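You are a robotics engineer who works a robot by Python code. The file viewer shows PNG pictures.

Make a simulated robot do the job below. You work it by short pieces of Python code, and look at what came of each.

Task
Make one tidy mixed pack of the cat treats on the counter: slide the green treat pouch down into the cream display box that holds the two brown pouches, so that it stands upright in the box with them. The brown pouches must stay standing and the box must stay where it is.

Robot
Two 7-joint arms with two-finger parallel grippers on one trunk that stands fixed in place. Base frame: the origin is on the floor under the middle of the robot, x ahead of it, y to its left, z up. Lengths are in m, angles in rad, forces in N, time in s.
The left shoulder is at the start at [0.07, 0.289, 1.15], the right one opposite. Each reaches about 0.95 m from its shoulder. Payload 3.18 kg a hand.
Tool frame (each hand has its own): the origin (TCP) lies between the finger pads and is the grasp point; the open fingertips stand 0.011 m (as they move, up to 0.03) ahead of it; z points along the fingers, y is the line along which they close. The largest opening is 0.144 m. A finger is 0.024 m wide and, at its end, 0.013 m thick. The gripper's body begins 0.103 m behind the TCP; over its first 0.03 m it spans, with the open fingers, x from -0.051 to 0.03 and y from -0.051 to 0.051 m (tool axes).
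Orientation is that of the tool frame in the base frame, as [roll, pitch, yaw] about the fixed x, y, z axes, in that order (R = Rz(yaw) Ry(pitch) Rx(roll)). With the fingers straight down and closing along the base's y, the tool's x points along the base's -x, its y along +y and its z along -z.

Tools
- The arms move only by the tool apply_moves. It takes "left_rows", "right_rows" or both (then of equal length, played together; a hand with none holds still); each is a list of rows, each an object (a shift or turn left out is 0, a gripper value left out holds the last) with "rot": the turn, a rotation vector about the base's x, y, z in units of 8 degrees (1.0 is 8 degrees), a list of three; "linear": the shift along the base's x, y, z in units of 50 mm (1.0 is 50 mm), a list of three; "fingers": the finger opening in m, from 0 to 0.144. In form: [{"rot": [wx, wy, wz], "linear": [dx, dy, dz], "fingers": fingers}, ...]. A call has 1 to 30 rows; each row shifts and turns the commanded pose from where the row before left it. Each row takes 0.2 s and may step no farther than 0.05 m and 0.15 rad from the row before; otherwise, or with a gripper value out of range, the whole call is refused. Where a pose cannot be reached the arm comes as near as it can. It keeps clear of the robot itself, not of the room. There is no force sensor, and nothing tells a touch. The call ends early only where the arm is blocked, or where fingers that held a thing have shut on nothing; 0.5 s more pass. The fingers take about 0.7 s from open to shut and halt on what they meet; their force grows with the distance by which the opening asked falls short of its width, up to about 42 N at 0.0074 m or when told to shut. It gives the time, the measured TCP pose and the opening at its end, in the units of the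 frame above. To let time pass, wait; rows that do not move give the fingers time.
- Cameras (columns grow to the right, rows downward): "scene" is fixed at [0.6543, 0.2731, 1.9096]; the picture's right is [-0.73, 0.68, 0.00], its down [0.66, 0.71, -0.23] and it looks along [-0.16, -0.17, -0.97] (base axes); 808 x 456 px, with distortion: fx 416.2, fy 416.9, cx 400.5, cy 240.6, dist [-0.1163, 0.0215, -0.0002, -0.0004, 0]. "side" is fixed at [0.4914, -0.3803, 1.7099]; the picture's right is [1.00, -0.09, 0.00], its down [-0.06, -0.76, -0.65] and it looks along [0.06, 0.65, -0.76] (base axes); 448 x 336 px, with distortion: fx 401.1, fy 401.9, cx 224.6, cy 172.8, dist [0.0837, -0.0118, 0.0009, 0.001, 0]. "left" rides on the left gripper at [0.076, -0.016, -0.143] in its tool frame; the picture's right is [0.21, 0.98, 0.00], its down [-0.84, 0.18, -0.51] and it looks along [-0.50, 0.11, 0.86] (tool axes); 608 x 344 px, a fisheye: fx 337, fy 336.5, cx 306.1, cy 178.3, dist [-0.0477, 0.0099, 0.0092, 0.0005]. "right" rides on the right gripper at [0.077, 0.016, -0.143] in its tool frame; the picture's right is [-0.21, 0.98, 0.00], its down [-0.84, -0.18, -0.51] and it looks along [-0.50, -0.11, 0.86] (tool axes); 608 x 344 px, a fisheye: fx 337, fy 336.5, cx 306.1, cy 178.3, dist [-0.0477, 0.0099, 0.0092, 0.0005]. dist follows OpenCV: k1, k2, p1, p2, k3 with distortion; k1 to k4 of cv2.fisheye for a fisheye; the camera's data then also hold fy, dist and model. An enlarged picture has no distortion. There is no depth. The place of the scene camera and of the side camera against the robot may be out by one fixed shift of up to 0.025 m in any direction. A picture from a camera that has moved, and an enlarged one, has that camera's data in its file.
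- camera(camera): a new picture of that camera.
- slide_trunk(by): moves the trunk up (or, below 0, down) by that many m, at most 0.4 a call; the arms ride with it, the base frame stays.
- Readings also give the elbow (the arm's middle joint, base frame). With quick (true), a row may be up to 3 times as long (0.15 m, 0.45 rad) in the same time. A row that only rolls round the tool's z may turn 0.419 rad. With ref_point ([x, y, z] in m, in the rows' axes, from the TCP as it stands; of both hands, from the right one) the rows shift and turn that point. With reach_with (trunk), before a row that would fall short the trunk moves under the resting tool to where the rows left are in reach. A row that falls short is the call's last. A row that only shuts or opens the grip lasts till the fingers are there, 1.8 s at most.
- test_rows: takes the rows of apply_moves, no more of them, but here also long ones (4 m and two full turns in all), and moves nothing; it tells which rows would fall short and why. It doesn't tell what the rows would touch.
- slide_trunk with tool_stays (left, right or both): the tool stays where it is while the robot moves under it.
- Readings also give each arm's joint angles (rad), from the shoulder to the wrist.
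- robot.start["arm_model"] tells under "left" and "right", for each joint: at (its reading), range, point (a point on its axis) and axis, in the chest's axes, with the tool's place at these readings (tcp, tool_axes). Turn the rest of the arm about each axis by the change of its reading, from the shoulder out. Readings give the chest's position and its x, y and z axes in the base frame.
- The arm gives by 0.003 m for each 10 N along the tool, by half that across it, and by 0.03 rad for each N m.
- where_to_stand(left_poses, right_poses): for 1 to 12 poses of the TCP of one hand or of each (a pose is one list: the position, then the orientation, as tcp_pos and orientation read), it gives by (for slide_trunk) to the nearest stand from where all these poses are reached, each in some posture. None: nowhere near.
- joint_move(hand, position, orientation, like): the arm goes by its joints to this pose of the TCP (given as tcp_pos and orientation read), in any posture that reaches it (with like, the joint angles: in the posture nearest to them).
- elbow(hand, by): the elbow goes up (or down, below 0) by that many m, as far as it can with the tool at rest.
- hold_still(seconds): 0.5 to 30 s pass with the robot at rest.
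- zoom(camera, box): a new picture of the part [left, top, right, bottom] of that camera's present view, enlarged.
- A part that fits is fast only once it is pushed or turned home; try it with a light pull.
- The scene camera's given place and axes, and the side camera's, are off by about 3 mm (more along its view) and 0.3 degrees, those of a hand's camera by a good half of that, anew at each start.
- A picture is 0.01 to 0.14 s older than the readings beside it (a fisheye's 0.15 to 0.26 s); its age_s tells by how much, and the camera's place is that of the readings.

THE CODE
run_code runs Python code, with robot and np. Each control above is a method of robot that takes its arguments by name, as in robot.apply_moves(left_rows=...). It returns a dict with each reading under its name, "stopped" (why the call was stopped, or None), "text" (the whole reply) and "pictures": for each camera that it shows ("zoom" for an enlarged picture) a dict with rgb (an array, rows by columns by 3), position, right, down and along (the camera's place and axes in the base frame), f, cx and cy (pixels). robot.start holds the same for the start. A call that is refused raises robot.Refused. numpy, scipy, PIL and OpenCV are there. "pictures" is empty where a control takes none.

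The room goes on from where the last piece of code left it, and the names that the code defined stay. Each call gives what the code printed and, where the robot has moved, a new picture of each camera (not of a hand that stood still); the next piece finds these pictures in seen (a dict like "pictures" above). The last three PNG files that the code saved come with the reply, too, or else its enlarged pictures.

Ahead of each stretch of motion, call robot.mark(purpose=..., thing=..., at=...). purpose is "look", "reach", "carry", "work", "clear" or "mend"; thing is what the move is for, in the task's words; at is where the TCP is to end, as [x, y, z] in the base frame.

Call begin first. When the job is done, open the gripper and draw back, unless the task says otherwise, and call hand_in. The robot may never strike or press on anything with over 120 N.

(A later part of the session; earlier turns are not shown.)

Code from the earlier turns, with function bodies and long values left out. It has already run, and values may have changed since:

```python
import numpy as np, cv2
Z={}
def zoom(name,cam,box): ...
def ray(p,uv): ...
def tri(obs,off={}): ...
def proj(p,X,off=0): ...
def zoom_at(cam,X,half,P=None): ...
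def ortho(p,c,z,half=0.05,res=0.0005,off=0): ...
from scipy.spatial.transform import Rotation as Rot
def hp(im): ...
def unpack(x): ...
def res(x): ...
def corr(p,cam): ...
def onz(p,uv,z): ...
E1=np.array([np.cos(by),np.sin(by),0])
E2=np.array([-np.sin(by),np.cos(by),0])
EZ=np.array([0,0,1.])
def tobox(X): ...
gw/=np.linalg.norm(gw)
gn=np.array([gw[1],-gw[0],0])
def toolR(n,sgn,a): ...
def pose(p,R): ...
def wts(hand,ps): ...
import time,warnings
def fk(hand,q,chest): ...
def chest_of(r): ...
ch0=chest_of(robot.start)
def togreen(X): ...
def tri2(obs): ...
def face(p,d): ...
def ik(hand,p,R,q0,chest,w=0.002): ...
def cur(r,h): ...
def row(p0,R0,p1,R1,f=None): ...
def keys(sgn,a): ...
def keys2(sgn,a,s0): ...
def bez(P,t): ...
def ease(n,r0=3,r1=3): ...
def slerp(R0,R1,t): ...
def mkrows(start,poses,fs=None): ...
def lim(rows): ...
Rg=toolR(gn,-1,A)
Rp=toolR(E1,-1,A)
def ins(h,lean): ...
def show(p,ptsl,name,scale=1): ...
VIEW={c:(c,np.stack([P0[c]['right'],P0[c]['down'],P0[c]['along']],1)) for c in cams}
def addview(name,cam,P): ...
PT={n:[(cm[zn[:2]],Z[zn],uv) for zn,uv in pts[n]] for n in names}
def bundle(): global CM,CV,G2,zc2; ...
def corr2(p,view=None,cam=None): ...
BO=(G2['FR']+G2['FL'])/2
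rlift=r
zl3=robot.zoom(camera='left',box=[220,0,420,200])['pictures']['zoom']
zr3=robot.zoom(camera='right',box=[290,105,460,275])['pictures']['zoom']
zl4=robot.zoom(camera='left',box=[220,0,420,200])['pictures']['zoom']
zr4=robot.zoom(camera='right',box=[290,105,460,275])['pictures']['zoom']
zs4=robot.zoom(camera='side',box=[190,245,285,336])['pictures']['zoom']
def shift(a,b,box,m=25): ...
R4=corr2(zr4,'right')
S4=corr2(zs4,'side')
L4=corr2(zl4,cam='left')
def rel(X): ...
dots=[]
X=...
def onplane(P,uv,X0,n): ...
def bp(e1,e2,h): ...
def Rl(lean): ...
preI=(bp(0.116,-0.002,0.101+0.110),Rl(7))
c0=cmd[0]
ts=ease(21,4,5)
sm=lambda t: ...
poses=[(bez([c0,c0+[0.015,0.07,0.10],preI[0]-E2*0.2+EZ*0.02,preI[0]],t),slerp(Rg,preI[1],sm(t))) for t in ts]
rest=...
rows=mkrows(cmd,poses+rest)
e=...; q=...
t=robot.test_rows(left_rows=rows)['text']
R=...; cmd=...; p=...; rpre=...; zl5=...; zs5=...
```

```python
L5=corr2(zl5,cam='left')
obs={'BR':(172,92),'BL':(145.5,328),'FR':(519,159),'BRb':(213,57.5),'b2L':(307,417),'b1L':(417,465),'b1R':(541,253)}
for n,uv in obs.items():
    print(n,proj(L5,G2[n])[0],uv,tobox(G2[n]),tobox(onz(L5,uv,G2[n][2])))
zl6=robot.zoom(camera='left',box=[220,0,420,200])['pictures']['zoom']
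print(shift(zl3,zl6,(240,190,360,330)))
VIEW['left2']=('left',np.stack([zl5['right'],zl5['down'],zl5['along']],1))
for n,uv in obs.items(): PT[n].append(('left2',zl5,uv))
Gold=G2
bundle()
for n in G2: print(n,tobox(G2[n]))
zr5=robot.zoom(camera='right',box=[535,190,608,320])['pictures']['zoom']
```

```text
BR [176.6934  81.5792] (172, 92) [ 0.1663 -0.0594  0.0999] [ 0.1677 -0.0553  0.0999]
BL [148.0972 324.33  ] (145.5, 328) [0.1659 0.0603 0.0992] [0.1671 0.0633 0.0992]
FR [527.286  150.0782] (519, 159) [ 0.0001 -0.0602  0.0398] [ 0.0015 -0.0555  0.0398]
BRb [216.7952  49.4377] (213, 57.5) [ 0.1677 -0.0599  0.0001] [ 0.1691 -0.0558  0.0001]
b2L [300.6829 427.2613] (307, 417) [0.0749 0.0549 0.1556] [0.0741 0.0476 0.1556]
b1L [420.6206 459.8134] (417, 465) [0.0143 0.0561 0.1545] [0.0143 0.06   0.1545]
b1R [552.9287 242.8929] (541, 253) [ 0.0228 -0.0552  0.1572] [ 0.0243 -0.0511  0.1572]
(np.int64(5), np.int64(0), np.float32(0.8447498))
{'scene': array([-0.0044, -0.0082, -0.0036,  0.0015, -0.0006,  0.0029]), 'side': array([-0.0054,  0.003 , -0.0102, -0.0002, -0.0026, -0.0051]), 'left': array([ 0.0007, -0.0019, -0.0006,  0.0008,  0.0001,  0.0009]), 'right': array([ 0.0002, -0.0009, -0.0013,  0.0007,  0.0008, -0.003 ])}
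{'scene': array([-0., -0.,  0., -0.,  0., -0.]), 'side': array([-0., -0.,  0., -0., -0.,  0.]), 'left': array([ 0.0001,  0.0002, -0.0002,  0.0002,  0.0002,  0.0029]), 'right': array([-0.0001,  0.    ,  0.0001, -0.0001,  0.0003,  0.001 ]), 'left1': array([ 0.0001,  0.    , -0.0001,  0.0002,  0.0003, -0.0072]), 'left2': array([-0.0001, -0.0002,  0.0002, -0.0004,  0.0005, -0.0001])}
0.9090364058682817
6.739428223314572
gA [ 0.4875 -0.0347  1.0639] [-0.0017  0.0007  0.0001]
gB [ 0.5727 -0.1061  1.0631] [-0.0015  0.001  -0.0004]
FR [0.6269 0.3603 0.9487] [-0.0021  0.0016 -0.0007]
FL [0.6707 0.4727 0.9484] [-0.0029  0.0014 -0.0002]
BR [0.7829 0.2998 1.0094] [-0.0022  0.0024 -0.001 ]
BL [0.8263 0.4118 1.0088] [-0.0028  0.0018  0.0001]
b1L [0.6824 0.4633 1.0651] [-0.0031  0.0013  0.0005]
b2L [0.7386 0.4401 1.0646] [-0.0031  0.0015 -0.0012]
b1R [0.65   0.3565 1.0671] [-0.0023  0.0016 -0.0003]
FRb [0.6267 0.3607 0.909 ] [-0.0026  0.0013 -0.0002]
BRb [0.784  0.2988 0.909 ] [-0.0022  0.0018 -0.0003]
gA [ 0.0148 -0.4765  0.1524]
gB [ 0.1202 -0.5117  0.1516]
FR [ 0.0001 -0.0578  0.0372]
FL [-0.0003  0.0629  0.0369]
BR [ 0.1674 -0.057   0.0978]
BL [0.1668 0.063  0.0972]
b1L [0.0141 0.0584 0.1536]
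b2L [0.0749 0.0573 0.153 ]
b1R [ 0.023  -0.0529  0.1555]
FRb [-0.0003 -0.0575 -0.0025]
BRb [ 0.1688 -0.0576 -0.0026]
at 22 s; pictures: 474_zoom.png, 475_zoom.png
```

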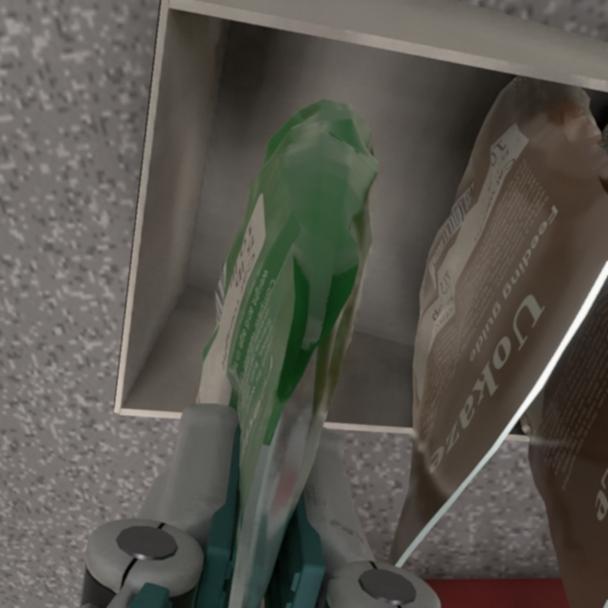

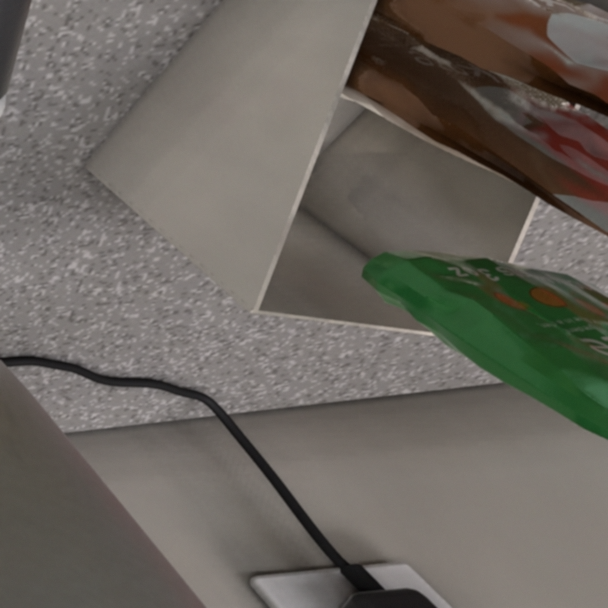

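```python
PT['b2L']=[o for o in PT['b2L'] if o[0]!='left2']
import io,contextlib
with contextlib.redirect_stdout(io.StringIO()): bundle()
print(zc2)
for n in ['FR','FL','BR','BL']: print(n,tobox(G2[n]))
R4=corr2(zr4,'right');S4=corr2(zs4,'side');L4=corr2(zl4,cam='left')
p,R=cur(rlift,'left')
X,e=tri2([(S4,(111,25)),(R4,(475,307))]);print('A',rel(X),e)
X,e=tri2([(S4,(319,151)),(L4,(256,446))]);print('B',rel(X),e)
dots=[]
for a,b in zip([(130,190),(153,215),(179,233),(206,255),(237,267)],[(270,136),(236,170),(209,209),(184,240),(167,282)]):
    X,e=tri2([(S4,a),(R4,b)]);print(rel(X),e);dots.append(R.inv().apply(X-p))
p,R=cur(rpre,'left')
R5=corr2(zr5,'right');S5=corr2(zs5,'side');L6=corr2(zl6,'left2');L5=corr2(zl5,'left2')
for d in dots: print(tobox(p+R.apply(d)),proj(R5,p+R.apply(d)))
X,e=tri2([(S5,(241,214)),(R5,(363,270)),(L6,(323,100))]);print('bottom B',tobox(X),e)
print('dot',tobox(onz(R5,(546,296),(p+R.apply(dots[3]))[2])),tobox(onz(R5,(511,301),(p+R.apply(dots[4]))[2])))
for uv in [(438,226),(410,275),(388,315),(365,345),(340,375),(307,417)]: print('b2 top',tobox(onz(L5,uv,G2['b2L'][2])))
zs6=robot.zoom(camera='side',box=[275,50,345,140])['pictures']['zoom']
S6=corr2(zs6,'side')
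for uv in [(225,68),(289,70),(213,22),(303,25)]:
    X=onplane(S5,uv,p+R.apply([0.012,0,0]),R.apply([1,0,0]));print(R.inv().apply(X-p))
```

```text
0.9089444332888682
FR [ 0.0002 -0.0577  0.0371]
FL [-0.0001  0.0631  0.0368]
BR [ 0.1675 -0.057   0.0978]
BL [0.1669 0.0631 0.0971]
A [0.0038 0.0571 0.0518] [0.0003, 0.0003]
B [ 0.0084 -0.0556  0.0482] [0.0, 0.0]
[-0.0148  0.0358 -0.072 ] [0.0004, 0.0004]
[-0.0177  0.0187 -0.0739] [0.0, 0.0]
[-0.0184  0.0017 -0.0719] [0.0001, 0.0001]
[-0.0181 -0.0151 -0.0761] [0.0001, 0.0001]
[-0.0153 -0.0321 -0.0728] [0.0, 0.0]
[0.1075 0.0344 0.138 ] [[649.0649 321.7074]]
[0.1051 0.0173 0.1357] [[611.4278 308.42  ]]
[0.1044 0.0003 0.1376] [[582.9833 306.1241]]
[ 0.1053 -0.0166  0.1335] [[533.1547 294.7098]]
[ 0.1079 -0.0335  0.1371] [[502.2262 301.3036]]
bottom B [ 0.1249 -0.048   0.1083] [0.0006, 0.0004, 0.0003]
dot [ 0.1051 -0.0108  0.1335] [ 0.1071 -0.0302  0.1371]
b2 top [ 0.059  -0.0517  0.1541]
b2 top [ 0.06   -0.0326  0.1541]
b2 top [ 0.0606 -0.0149  0.1541]
b2 top [0.0636 0.0008 0.1541]
b2 top [0.0677 0.0185 0.1541]
b2 top [0.0734 0.0466 0.1541]
[ 0.012   0.0239 -0.0346]
[ 0.012  -0.0281 -0.0376]
[ 0.012   0.0326 -0.0859]
[ 0.012  -0.0371 -0.0885]
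at 22 s; pictures: 476_zoom.png
```

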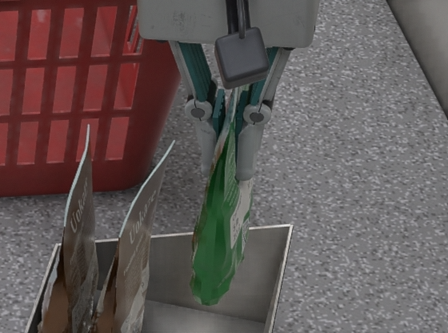

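```python
ts=ease(12,3,4)
poses=[(bp(0.116-0.004*t,-0.002+0.003*min(1,t/0.12),0.211-(0.211-0.102)*t),Rl(7*max(0,1-t/0.93))) for t in ts]
rows=mkrows(cmd,poses)
t=robot.test_rows(left_rows=rows)['text'];print(t)
if t.startswith('every'):
    robot.mark(purpose='carry',thing='green treat pouch',at=[float(v) for v in poses[-1][0]])
    r=robot.apply_moves(left_rows=rows);cmd=poses[-1]
    print(r['text']);rin=r
    p,R=cur(r,'left');print(tobox(p),np.degrees((R*cmd[1].inv()).as_rotvec()))
    zs7=robot.zoom(camera='side',box=[240,75,345,180])['pictures']['zoom']
    zr7=robot.zoom(camera='right',box=[535,150,608,280])['pictures']['zoom']
    zl7=robot.zoom(camera='left',box=[220,0,420,200])['pictures']['zoom']
    print(shift(zl6,zl7,(240,190,360,330)),shift(Z['sd_box'],zs7,(285,195,335,300),10),shift(Z['sd_box'],zs7,(92,205,130,262),10))
```

```text
every row is in reach
time: 24.3
left_tcp_pos: [0.7519, 0.3748, 1.0157]
left_orientation: [-3.141, 0.208, -1.944]
left_finger_gap: 0.007
left_joint angles: [1.944, 0.41, -1.881, 0.766, -2.105, 1.962, -2.269]
left_elbow: [0.4069, 0.4048, 1.2353]
right_tcp_pos: [0.4012, -0.1185, 1.1663]
right_orientation: [3.141, -0.001, 3.141]
right_finger_gap: 0.1438
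right_joint angles: [2.267, 0.517, -1.478, 1.901, -1.703, 2.175, -2.436]
right_elbow: [0.3426, -0.44, 1.3399]
left joints allow a turn about the tool's z of: [0.698, -5.411]
trunk travel left (down, up): [-0.232, 0.137]
chest position: [0.0507, 0.001, 1.1523]
chest axes: [[0.9952, 0.0, -0.0975], [0.0, 1.0, 0.0], [0.0975, 0.0, 0.9952]]
[0.1111 0.0014 0.1041] [-0.0889 -0.0008  0.06  ]
(np.int64(-2), np.int64(1), np.float32(0.6988384)) (np.int64(0), np.int64(0), np.float32(0.8335847)) (np.int64(0), np.int64(0), np.float32(0.9880656))
at 25 s; pictures: scene, left, side, 479_zoom.png, 480_zoom.png, 481_zoom.png
```

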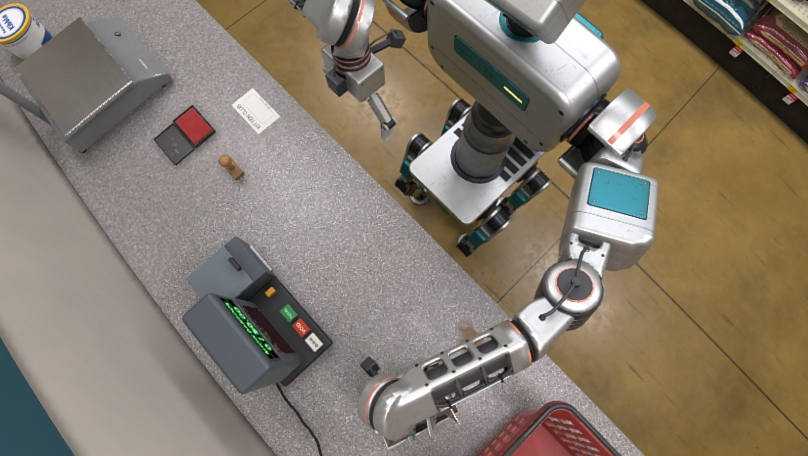

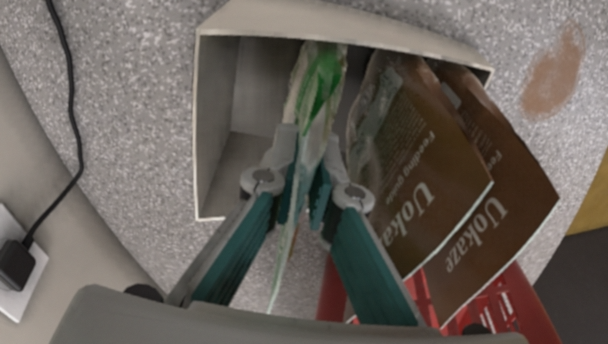

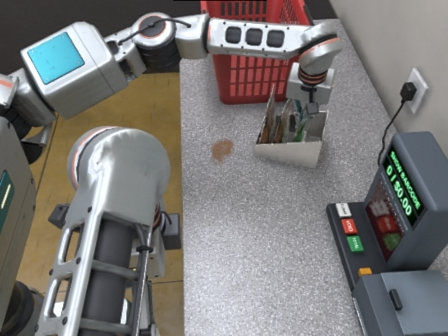

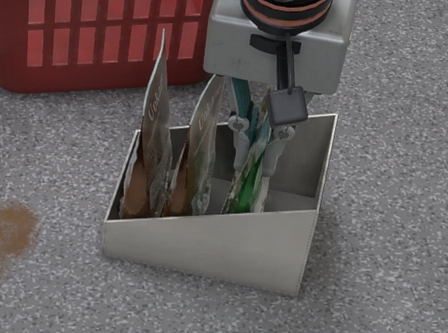

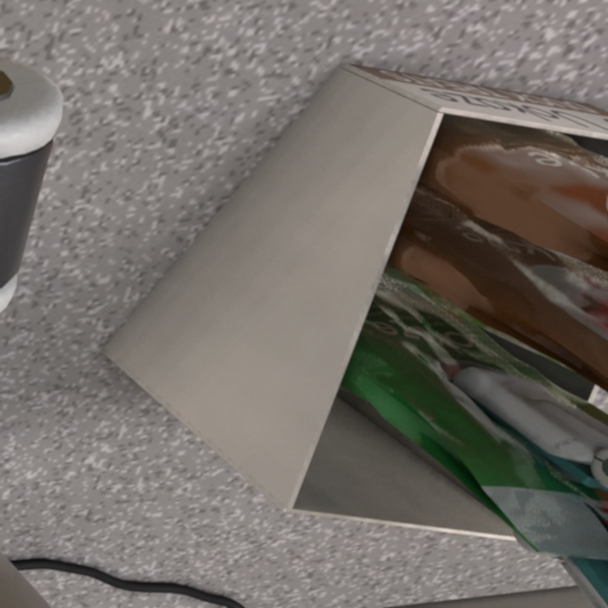

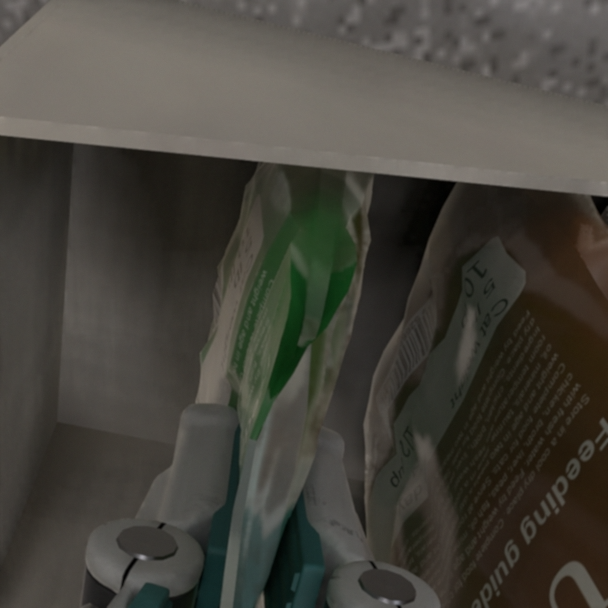

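```python
tgt=(cmd[0]-EZ*0.003,cmd[1])
robot.mark(purpose='carry',thing='green treat pouch',at=[float(v) for v in tgt[0]])
r=robot.apply_moves(left_rows=mkrows(cmd,[tgt]));cmd=tgt
print(r['left_tcp_pos'],r['stopped'])
robot.mark(purpose='clear',thing='green treat pouch',at=[float(v) for v in tgt[0]])
r=robot.apply_moves(left_rows=[{'fingers':0.029}])
print(r['text'])
zs8=robot.zoom(camera='side',box=[240,75,345,180])['pictures']['zoom']
zl8=robot.zoom(camera='left',box=[180,10,480,330])['pictures']['zoom']
```

```text
[0.7506, 0.3753, 1.0119] None
time: 26.1
left_tcp_pos: [0.7518, 0.3744, 1.0121]
left_orientation: [-3.141, 0.208, -1.944]
left_finger_gap: 0.0291
left_joint angles: [1.939, 0.414, -1.88, 0.777, -2.105, 1.955, -2.26]
left_elbow: [0.4054, 0.4077, 1.2367]
right_tcp_pos: [0.4013, -0.1185, 1.1662]
right_orientation: [3.141, -0.001, 3.141]
right_finger_gap: 0.1438
right_joint angles: [2.267, 0.517, -1.478, 1.901, -1.703, 2.175, -2.436]
right_elbow: [0.3426, -0.4415, 1.3391]
left joints allow a turn about the tool's z of: [0.698, -5.411]
trunk travel left (down, up): [-0.232, 0.137]
chest position: [0.0507, 0.001, 1.1522]
chest axes: [[0.9952, 0.0, -0.0977], [0.0, 1.0, 0.0], [0.0977, 0.0, 0.9952]]
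at 27 s; pictures: scene, left, side, 485_zoom.png, 486_zoom.png
```

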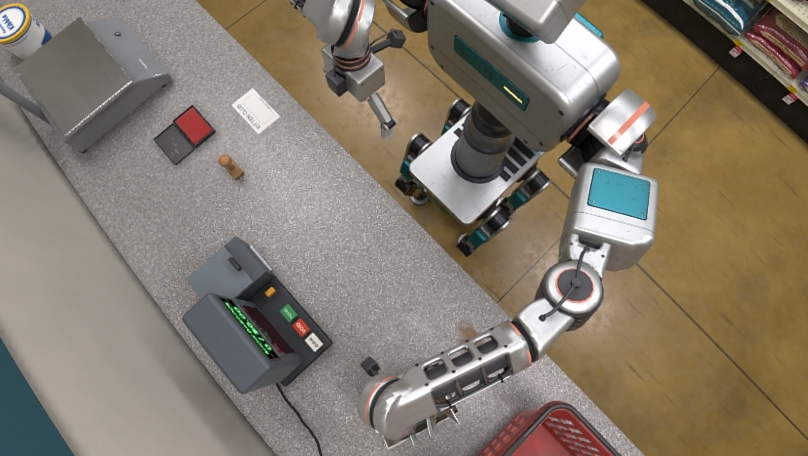

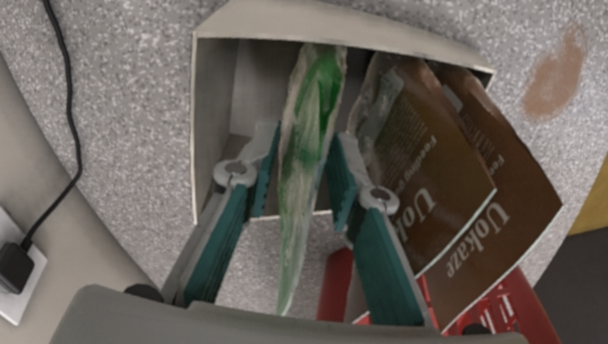

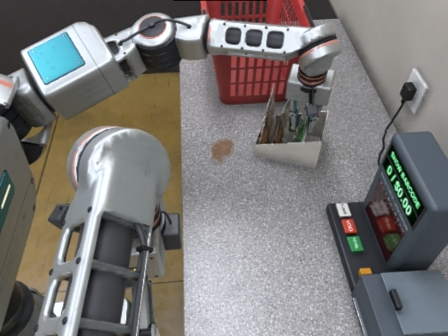

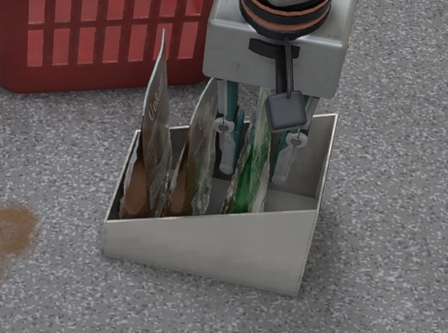

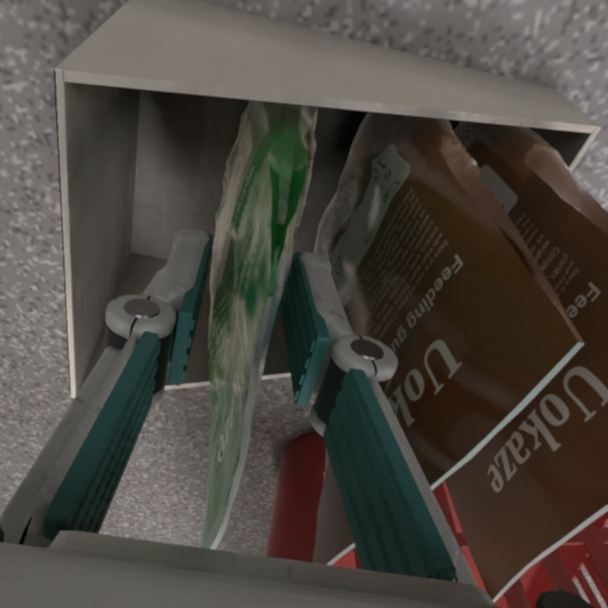

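```python
c=tobox(cmd[0]);print(c)
up=[(0.005,0),(0.017,0),(0.035,0.4),(0.057,1.2),(0.08,2.4),(0.103,3.8),(0.125,5.2)]
poses=[(bp(c[0],c[1]-0.25*h,c[2]+h),Rl(l)) for h,l in up]
p0=poses[-1][0];end=np.array([0.57,0.24,1.20])
poses+=[(bez([p0,p0+EZ*0.06-E2*0.017,end+[0.06,0.03,0],end],t),Rl(7)) for t in ease(9,1,3)]
fs=[0.029]*7+[0.04,0.06,0.08,0.10,0.12,0.144,0.144,0.144,0.144]
rows=mkrows(cmd,poses,fs);print(lim(rows))
t=robot.test_rows(left_rows=rows)['text'];print(t)
if t.startswith('every'):
    robot.mark(purpose='clear',thing='green treat pouch',at=[float(v) for v in end])
    r=robot.apply_moves(left_rows=rows);cmd=poses[-1]
    print(r['text'])
    zs9=robot.zoom(camera='side',box=[240,75,345,180])['pictures']['zoom']
    zc9=robot.zoom(camera='scene',box=[350,350,480,456])['pictures']['zoom']
    zr9=robot.zoom(camera='right',box=[535,170,608,310])['pictures']['zoom']
```

```text
[0.112 0.001 0.099]
(np.float64(0.03431662397668991), np.float64(0.03141592653589796))
every row is in reach
time: 30.7
left_tcp_pos: [0.57, 0.2408, 1.1998]
left_orientation: [-3.013, 0.211, -1.919]
left_finger_gap: 0.1436
left_joint angles: [2.34, 0.574, -1.714, 1.546, -2.103, 2.302, -1.838]
left_elbow: [0.3253, 0.4592, 1.346]
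right_tcp_pos: [0.4012, -0.1185, 1.1662]
right_orientation: [3.141, -0.001, 3.141]
right_finger_gap: 0.1438
right_joint angles: [2.265, 0.517, -1.478, 1.902, -1.703, 2.173, -2.436]
right_elbow: [0.3408, -0.4375, 1.3391]
left joints allow a turn about the tool's z of: [1.222, -5.236]
trunk travel left (down, up): [-0.232, 0.137]
chest position: [0.0505, 0.001, 1.1527]
chest axes: [[0.9953, 0.0, -0.0967], [0.0, 1.0, 0.0], [0.0967, 0.0, 0.9953]]
at 31 s; pictures: scene, left, side, 490_zoom.png, 491_zoom.png, 492_zoom.png
```

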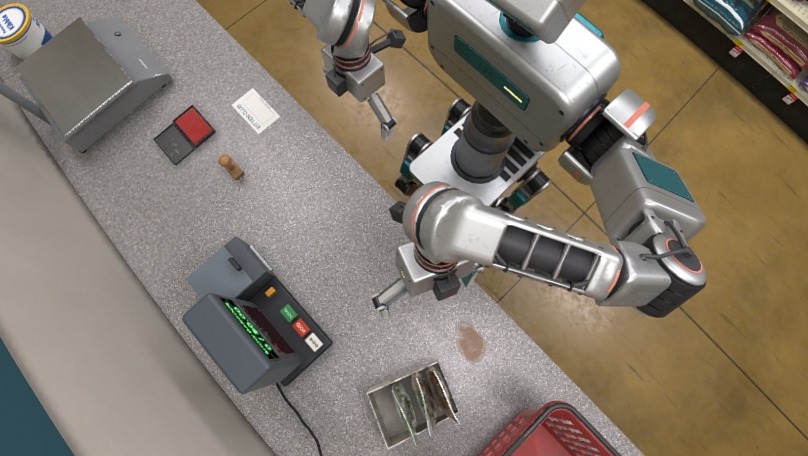

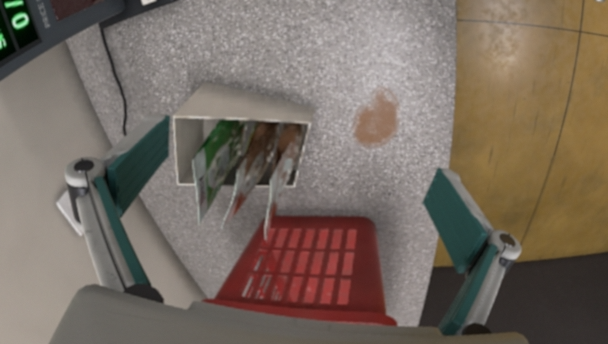

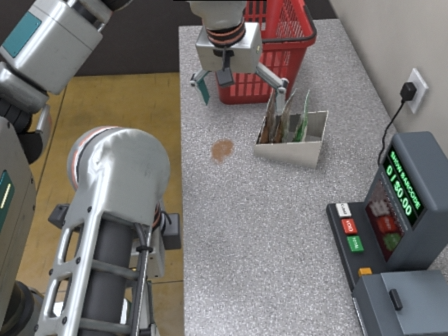

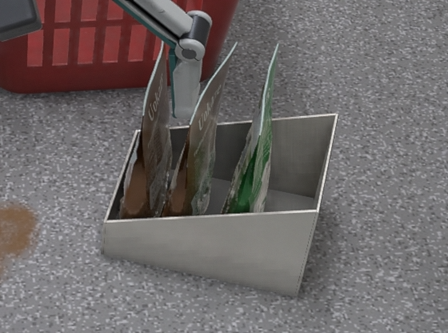

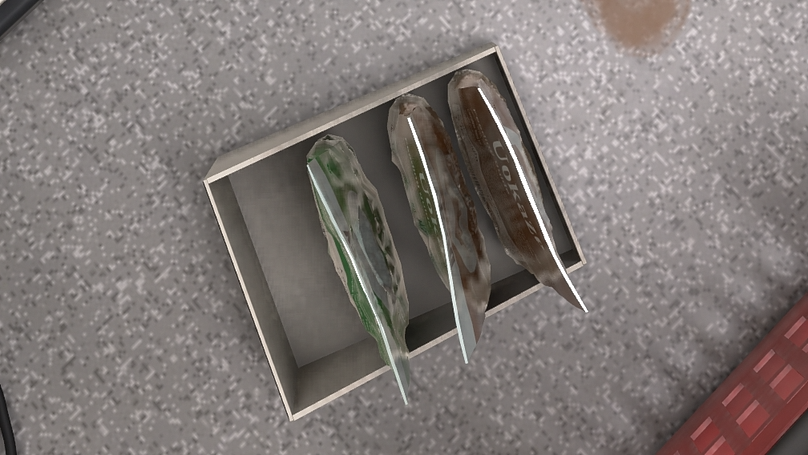

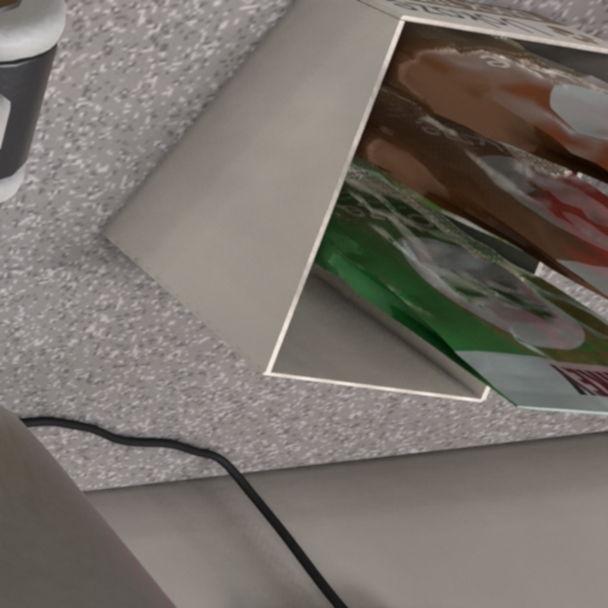

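```python
C9=corr2(zc9,'scene');S9=corr2(zs9,'side');R9=corr2(zr9,'right')
X,e=tri2([(C9,(406,403)),(S9,(278,43))]);print('A',tobox(X),e)
X,e=tri2([(C9,(307,166)),(R9,(516,405))]);print('B',tobox(X),e)
print('brown tops',[round(tobox(G2[n])[2],4) for n in('b1L','b1R','b2L')])
print('base end',tobox(onz(C9,(329,135),zc2+0.02)))
print(shift(Z['sc_box'],zc9,(195,150,240,200),10),shift(Z['sc_box'],zc9,(440,35,600,320),10))
```

```text
A [0.1079 0.0626 0.1578] [0.0003, 0.0003]
B [ 0.1127 -0.0508  0.1562] [0.0003, 0.0003]
brown tops [np.float64(0.1534), np.float64(0.1554), np.float64(0.1541)]
base end [ 0.1043 -0.0475  0.0174]
(np.int64(0), np.int64(0), np.float32(0.9836945)) (np.int64(0), np.int64(0), np.float32(0.99475765))
at 31 s; pictures: none, as the robot has not moved
```

```python
zl10=robot.zoom(camera='left',box=[165,95,315,245])['pictures']['zoom']
zs10=robot.zoom(camera='side',box=[268,84,330,148])['pictures']['zoom']
zc10=robot.zoom(camera='scene',box=[372,376,442,448])['pictures']['zoom']
```

```text
at 31 s; pictures: 494_zoom.png, 495_zoom.png, 496_zoom.png
```

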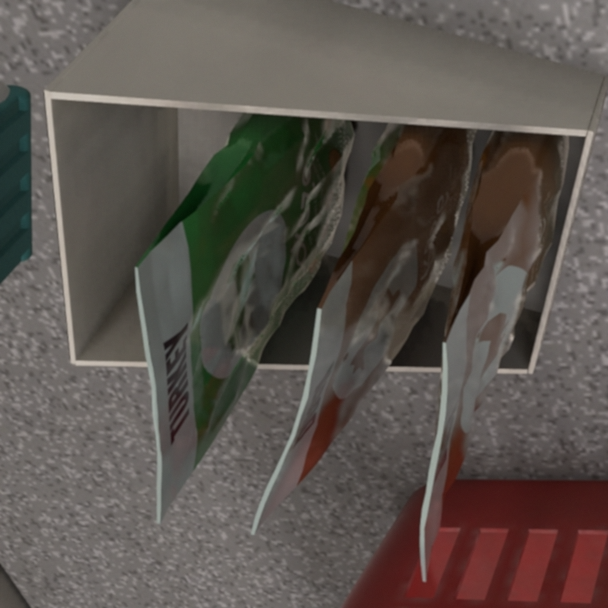

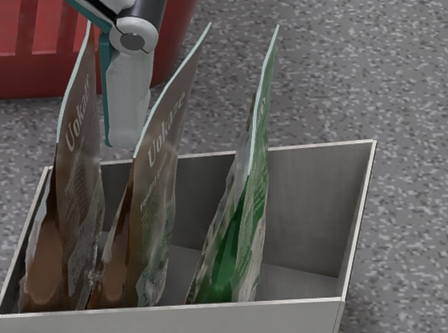

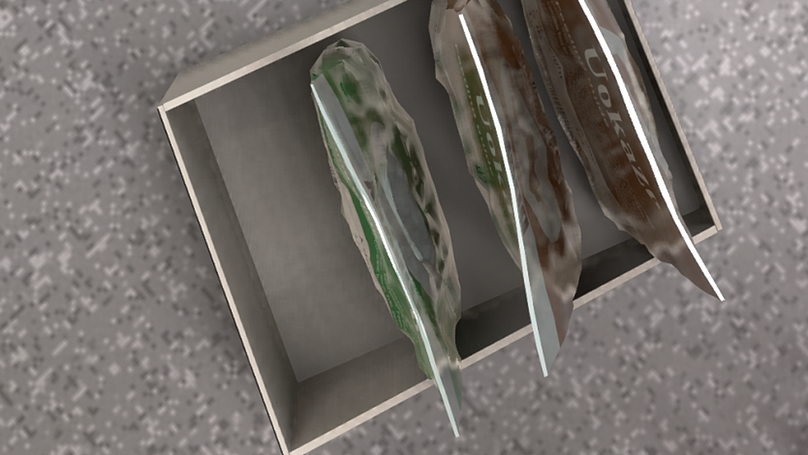

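Request:
hand_in()

```text
Handed in.
```

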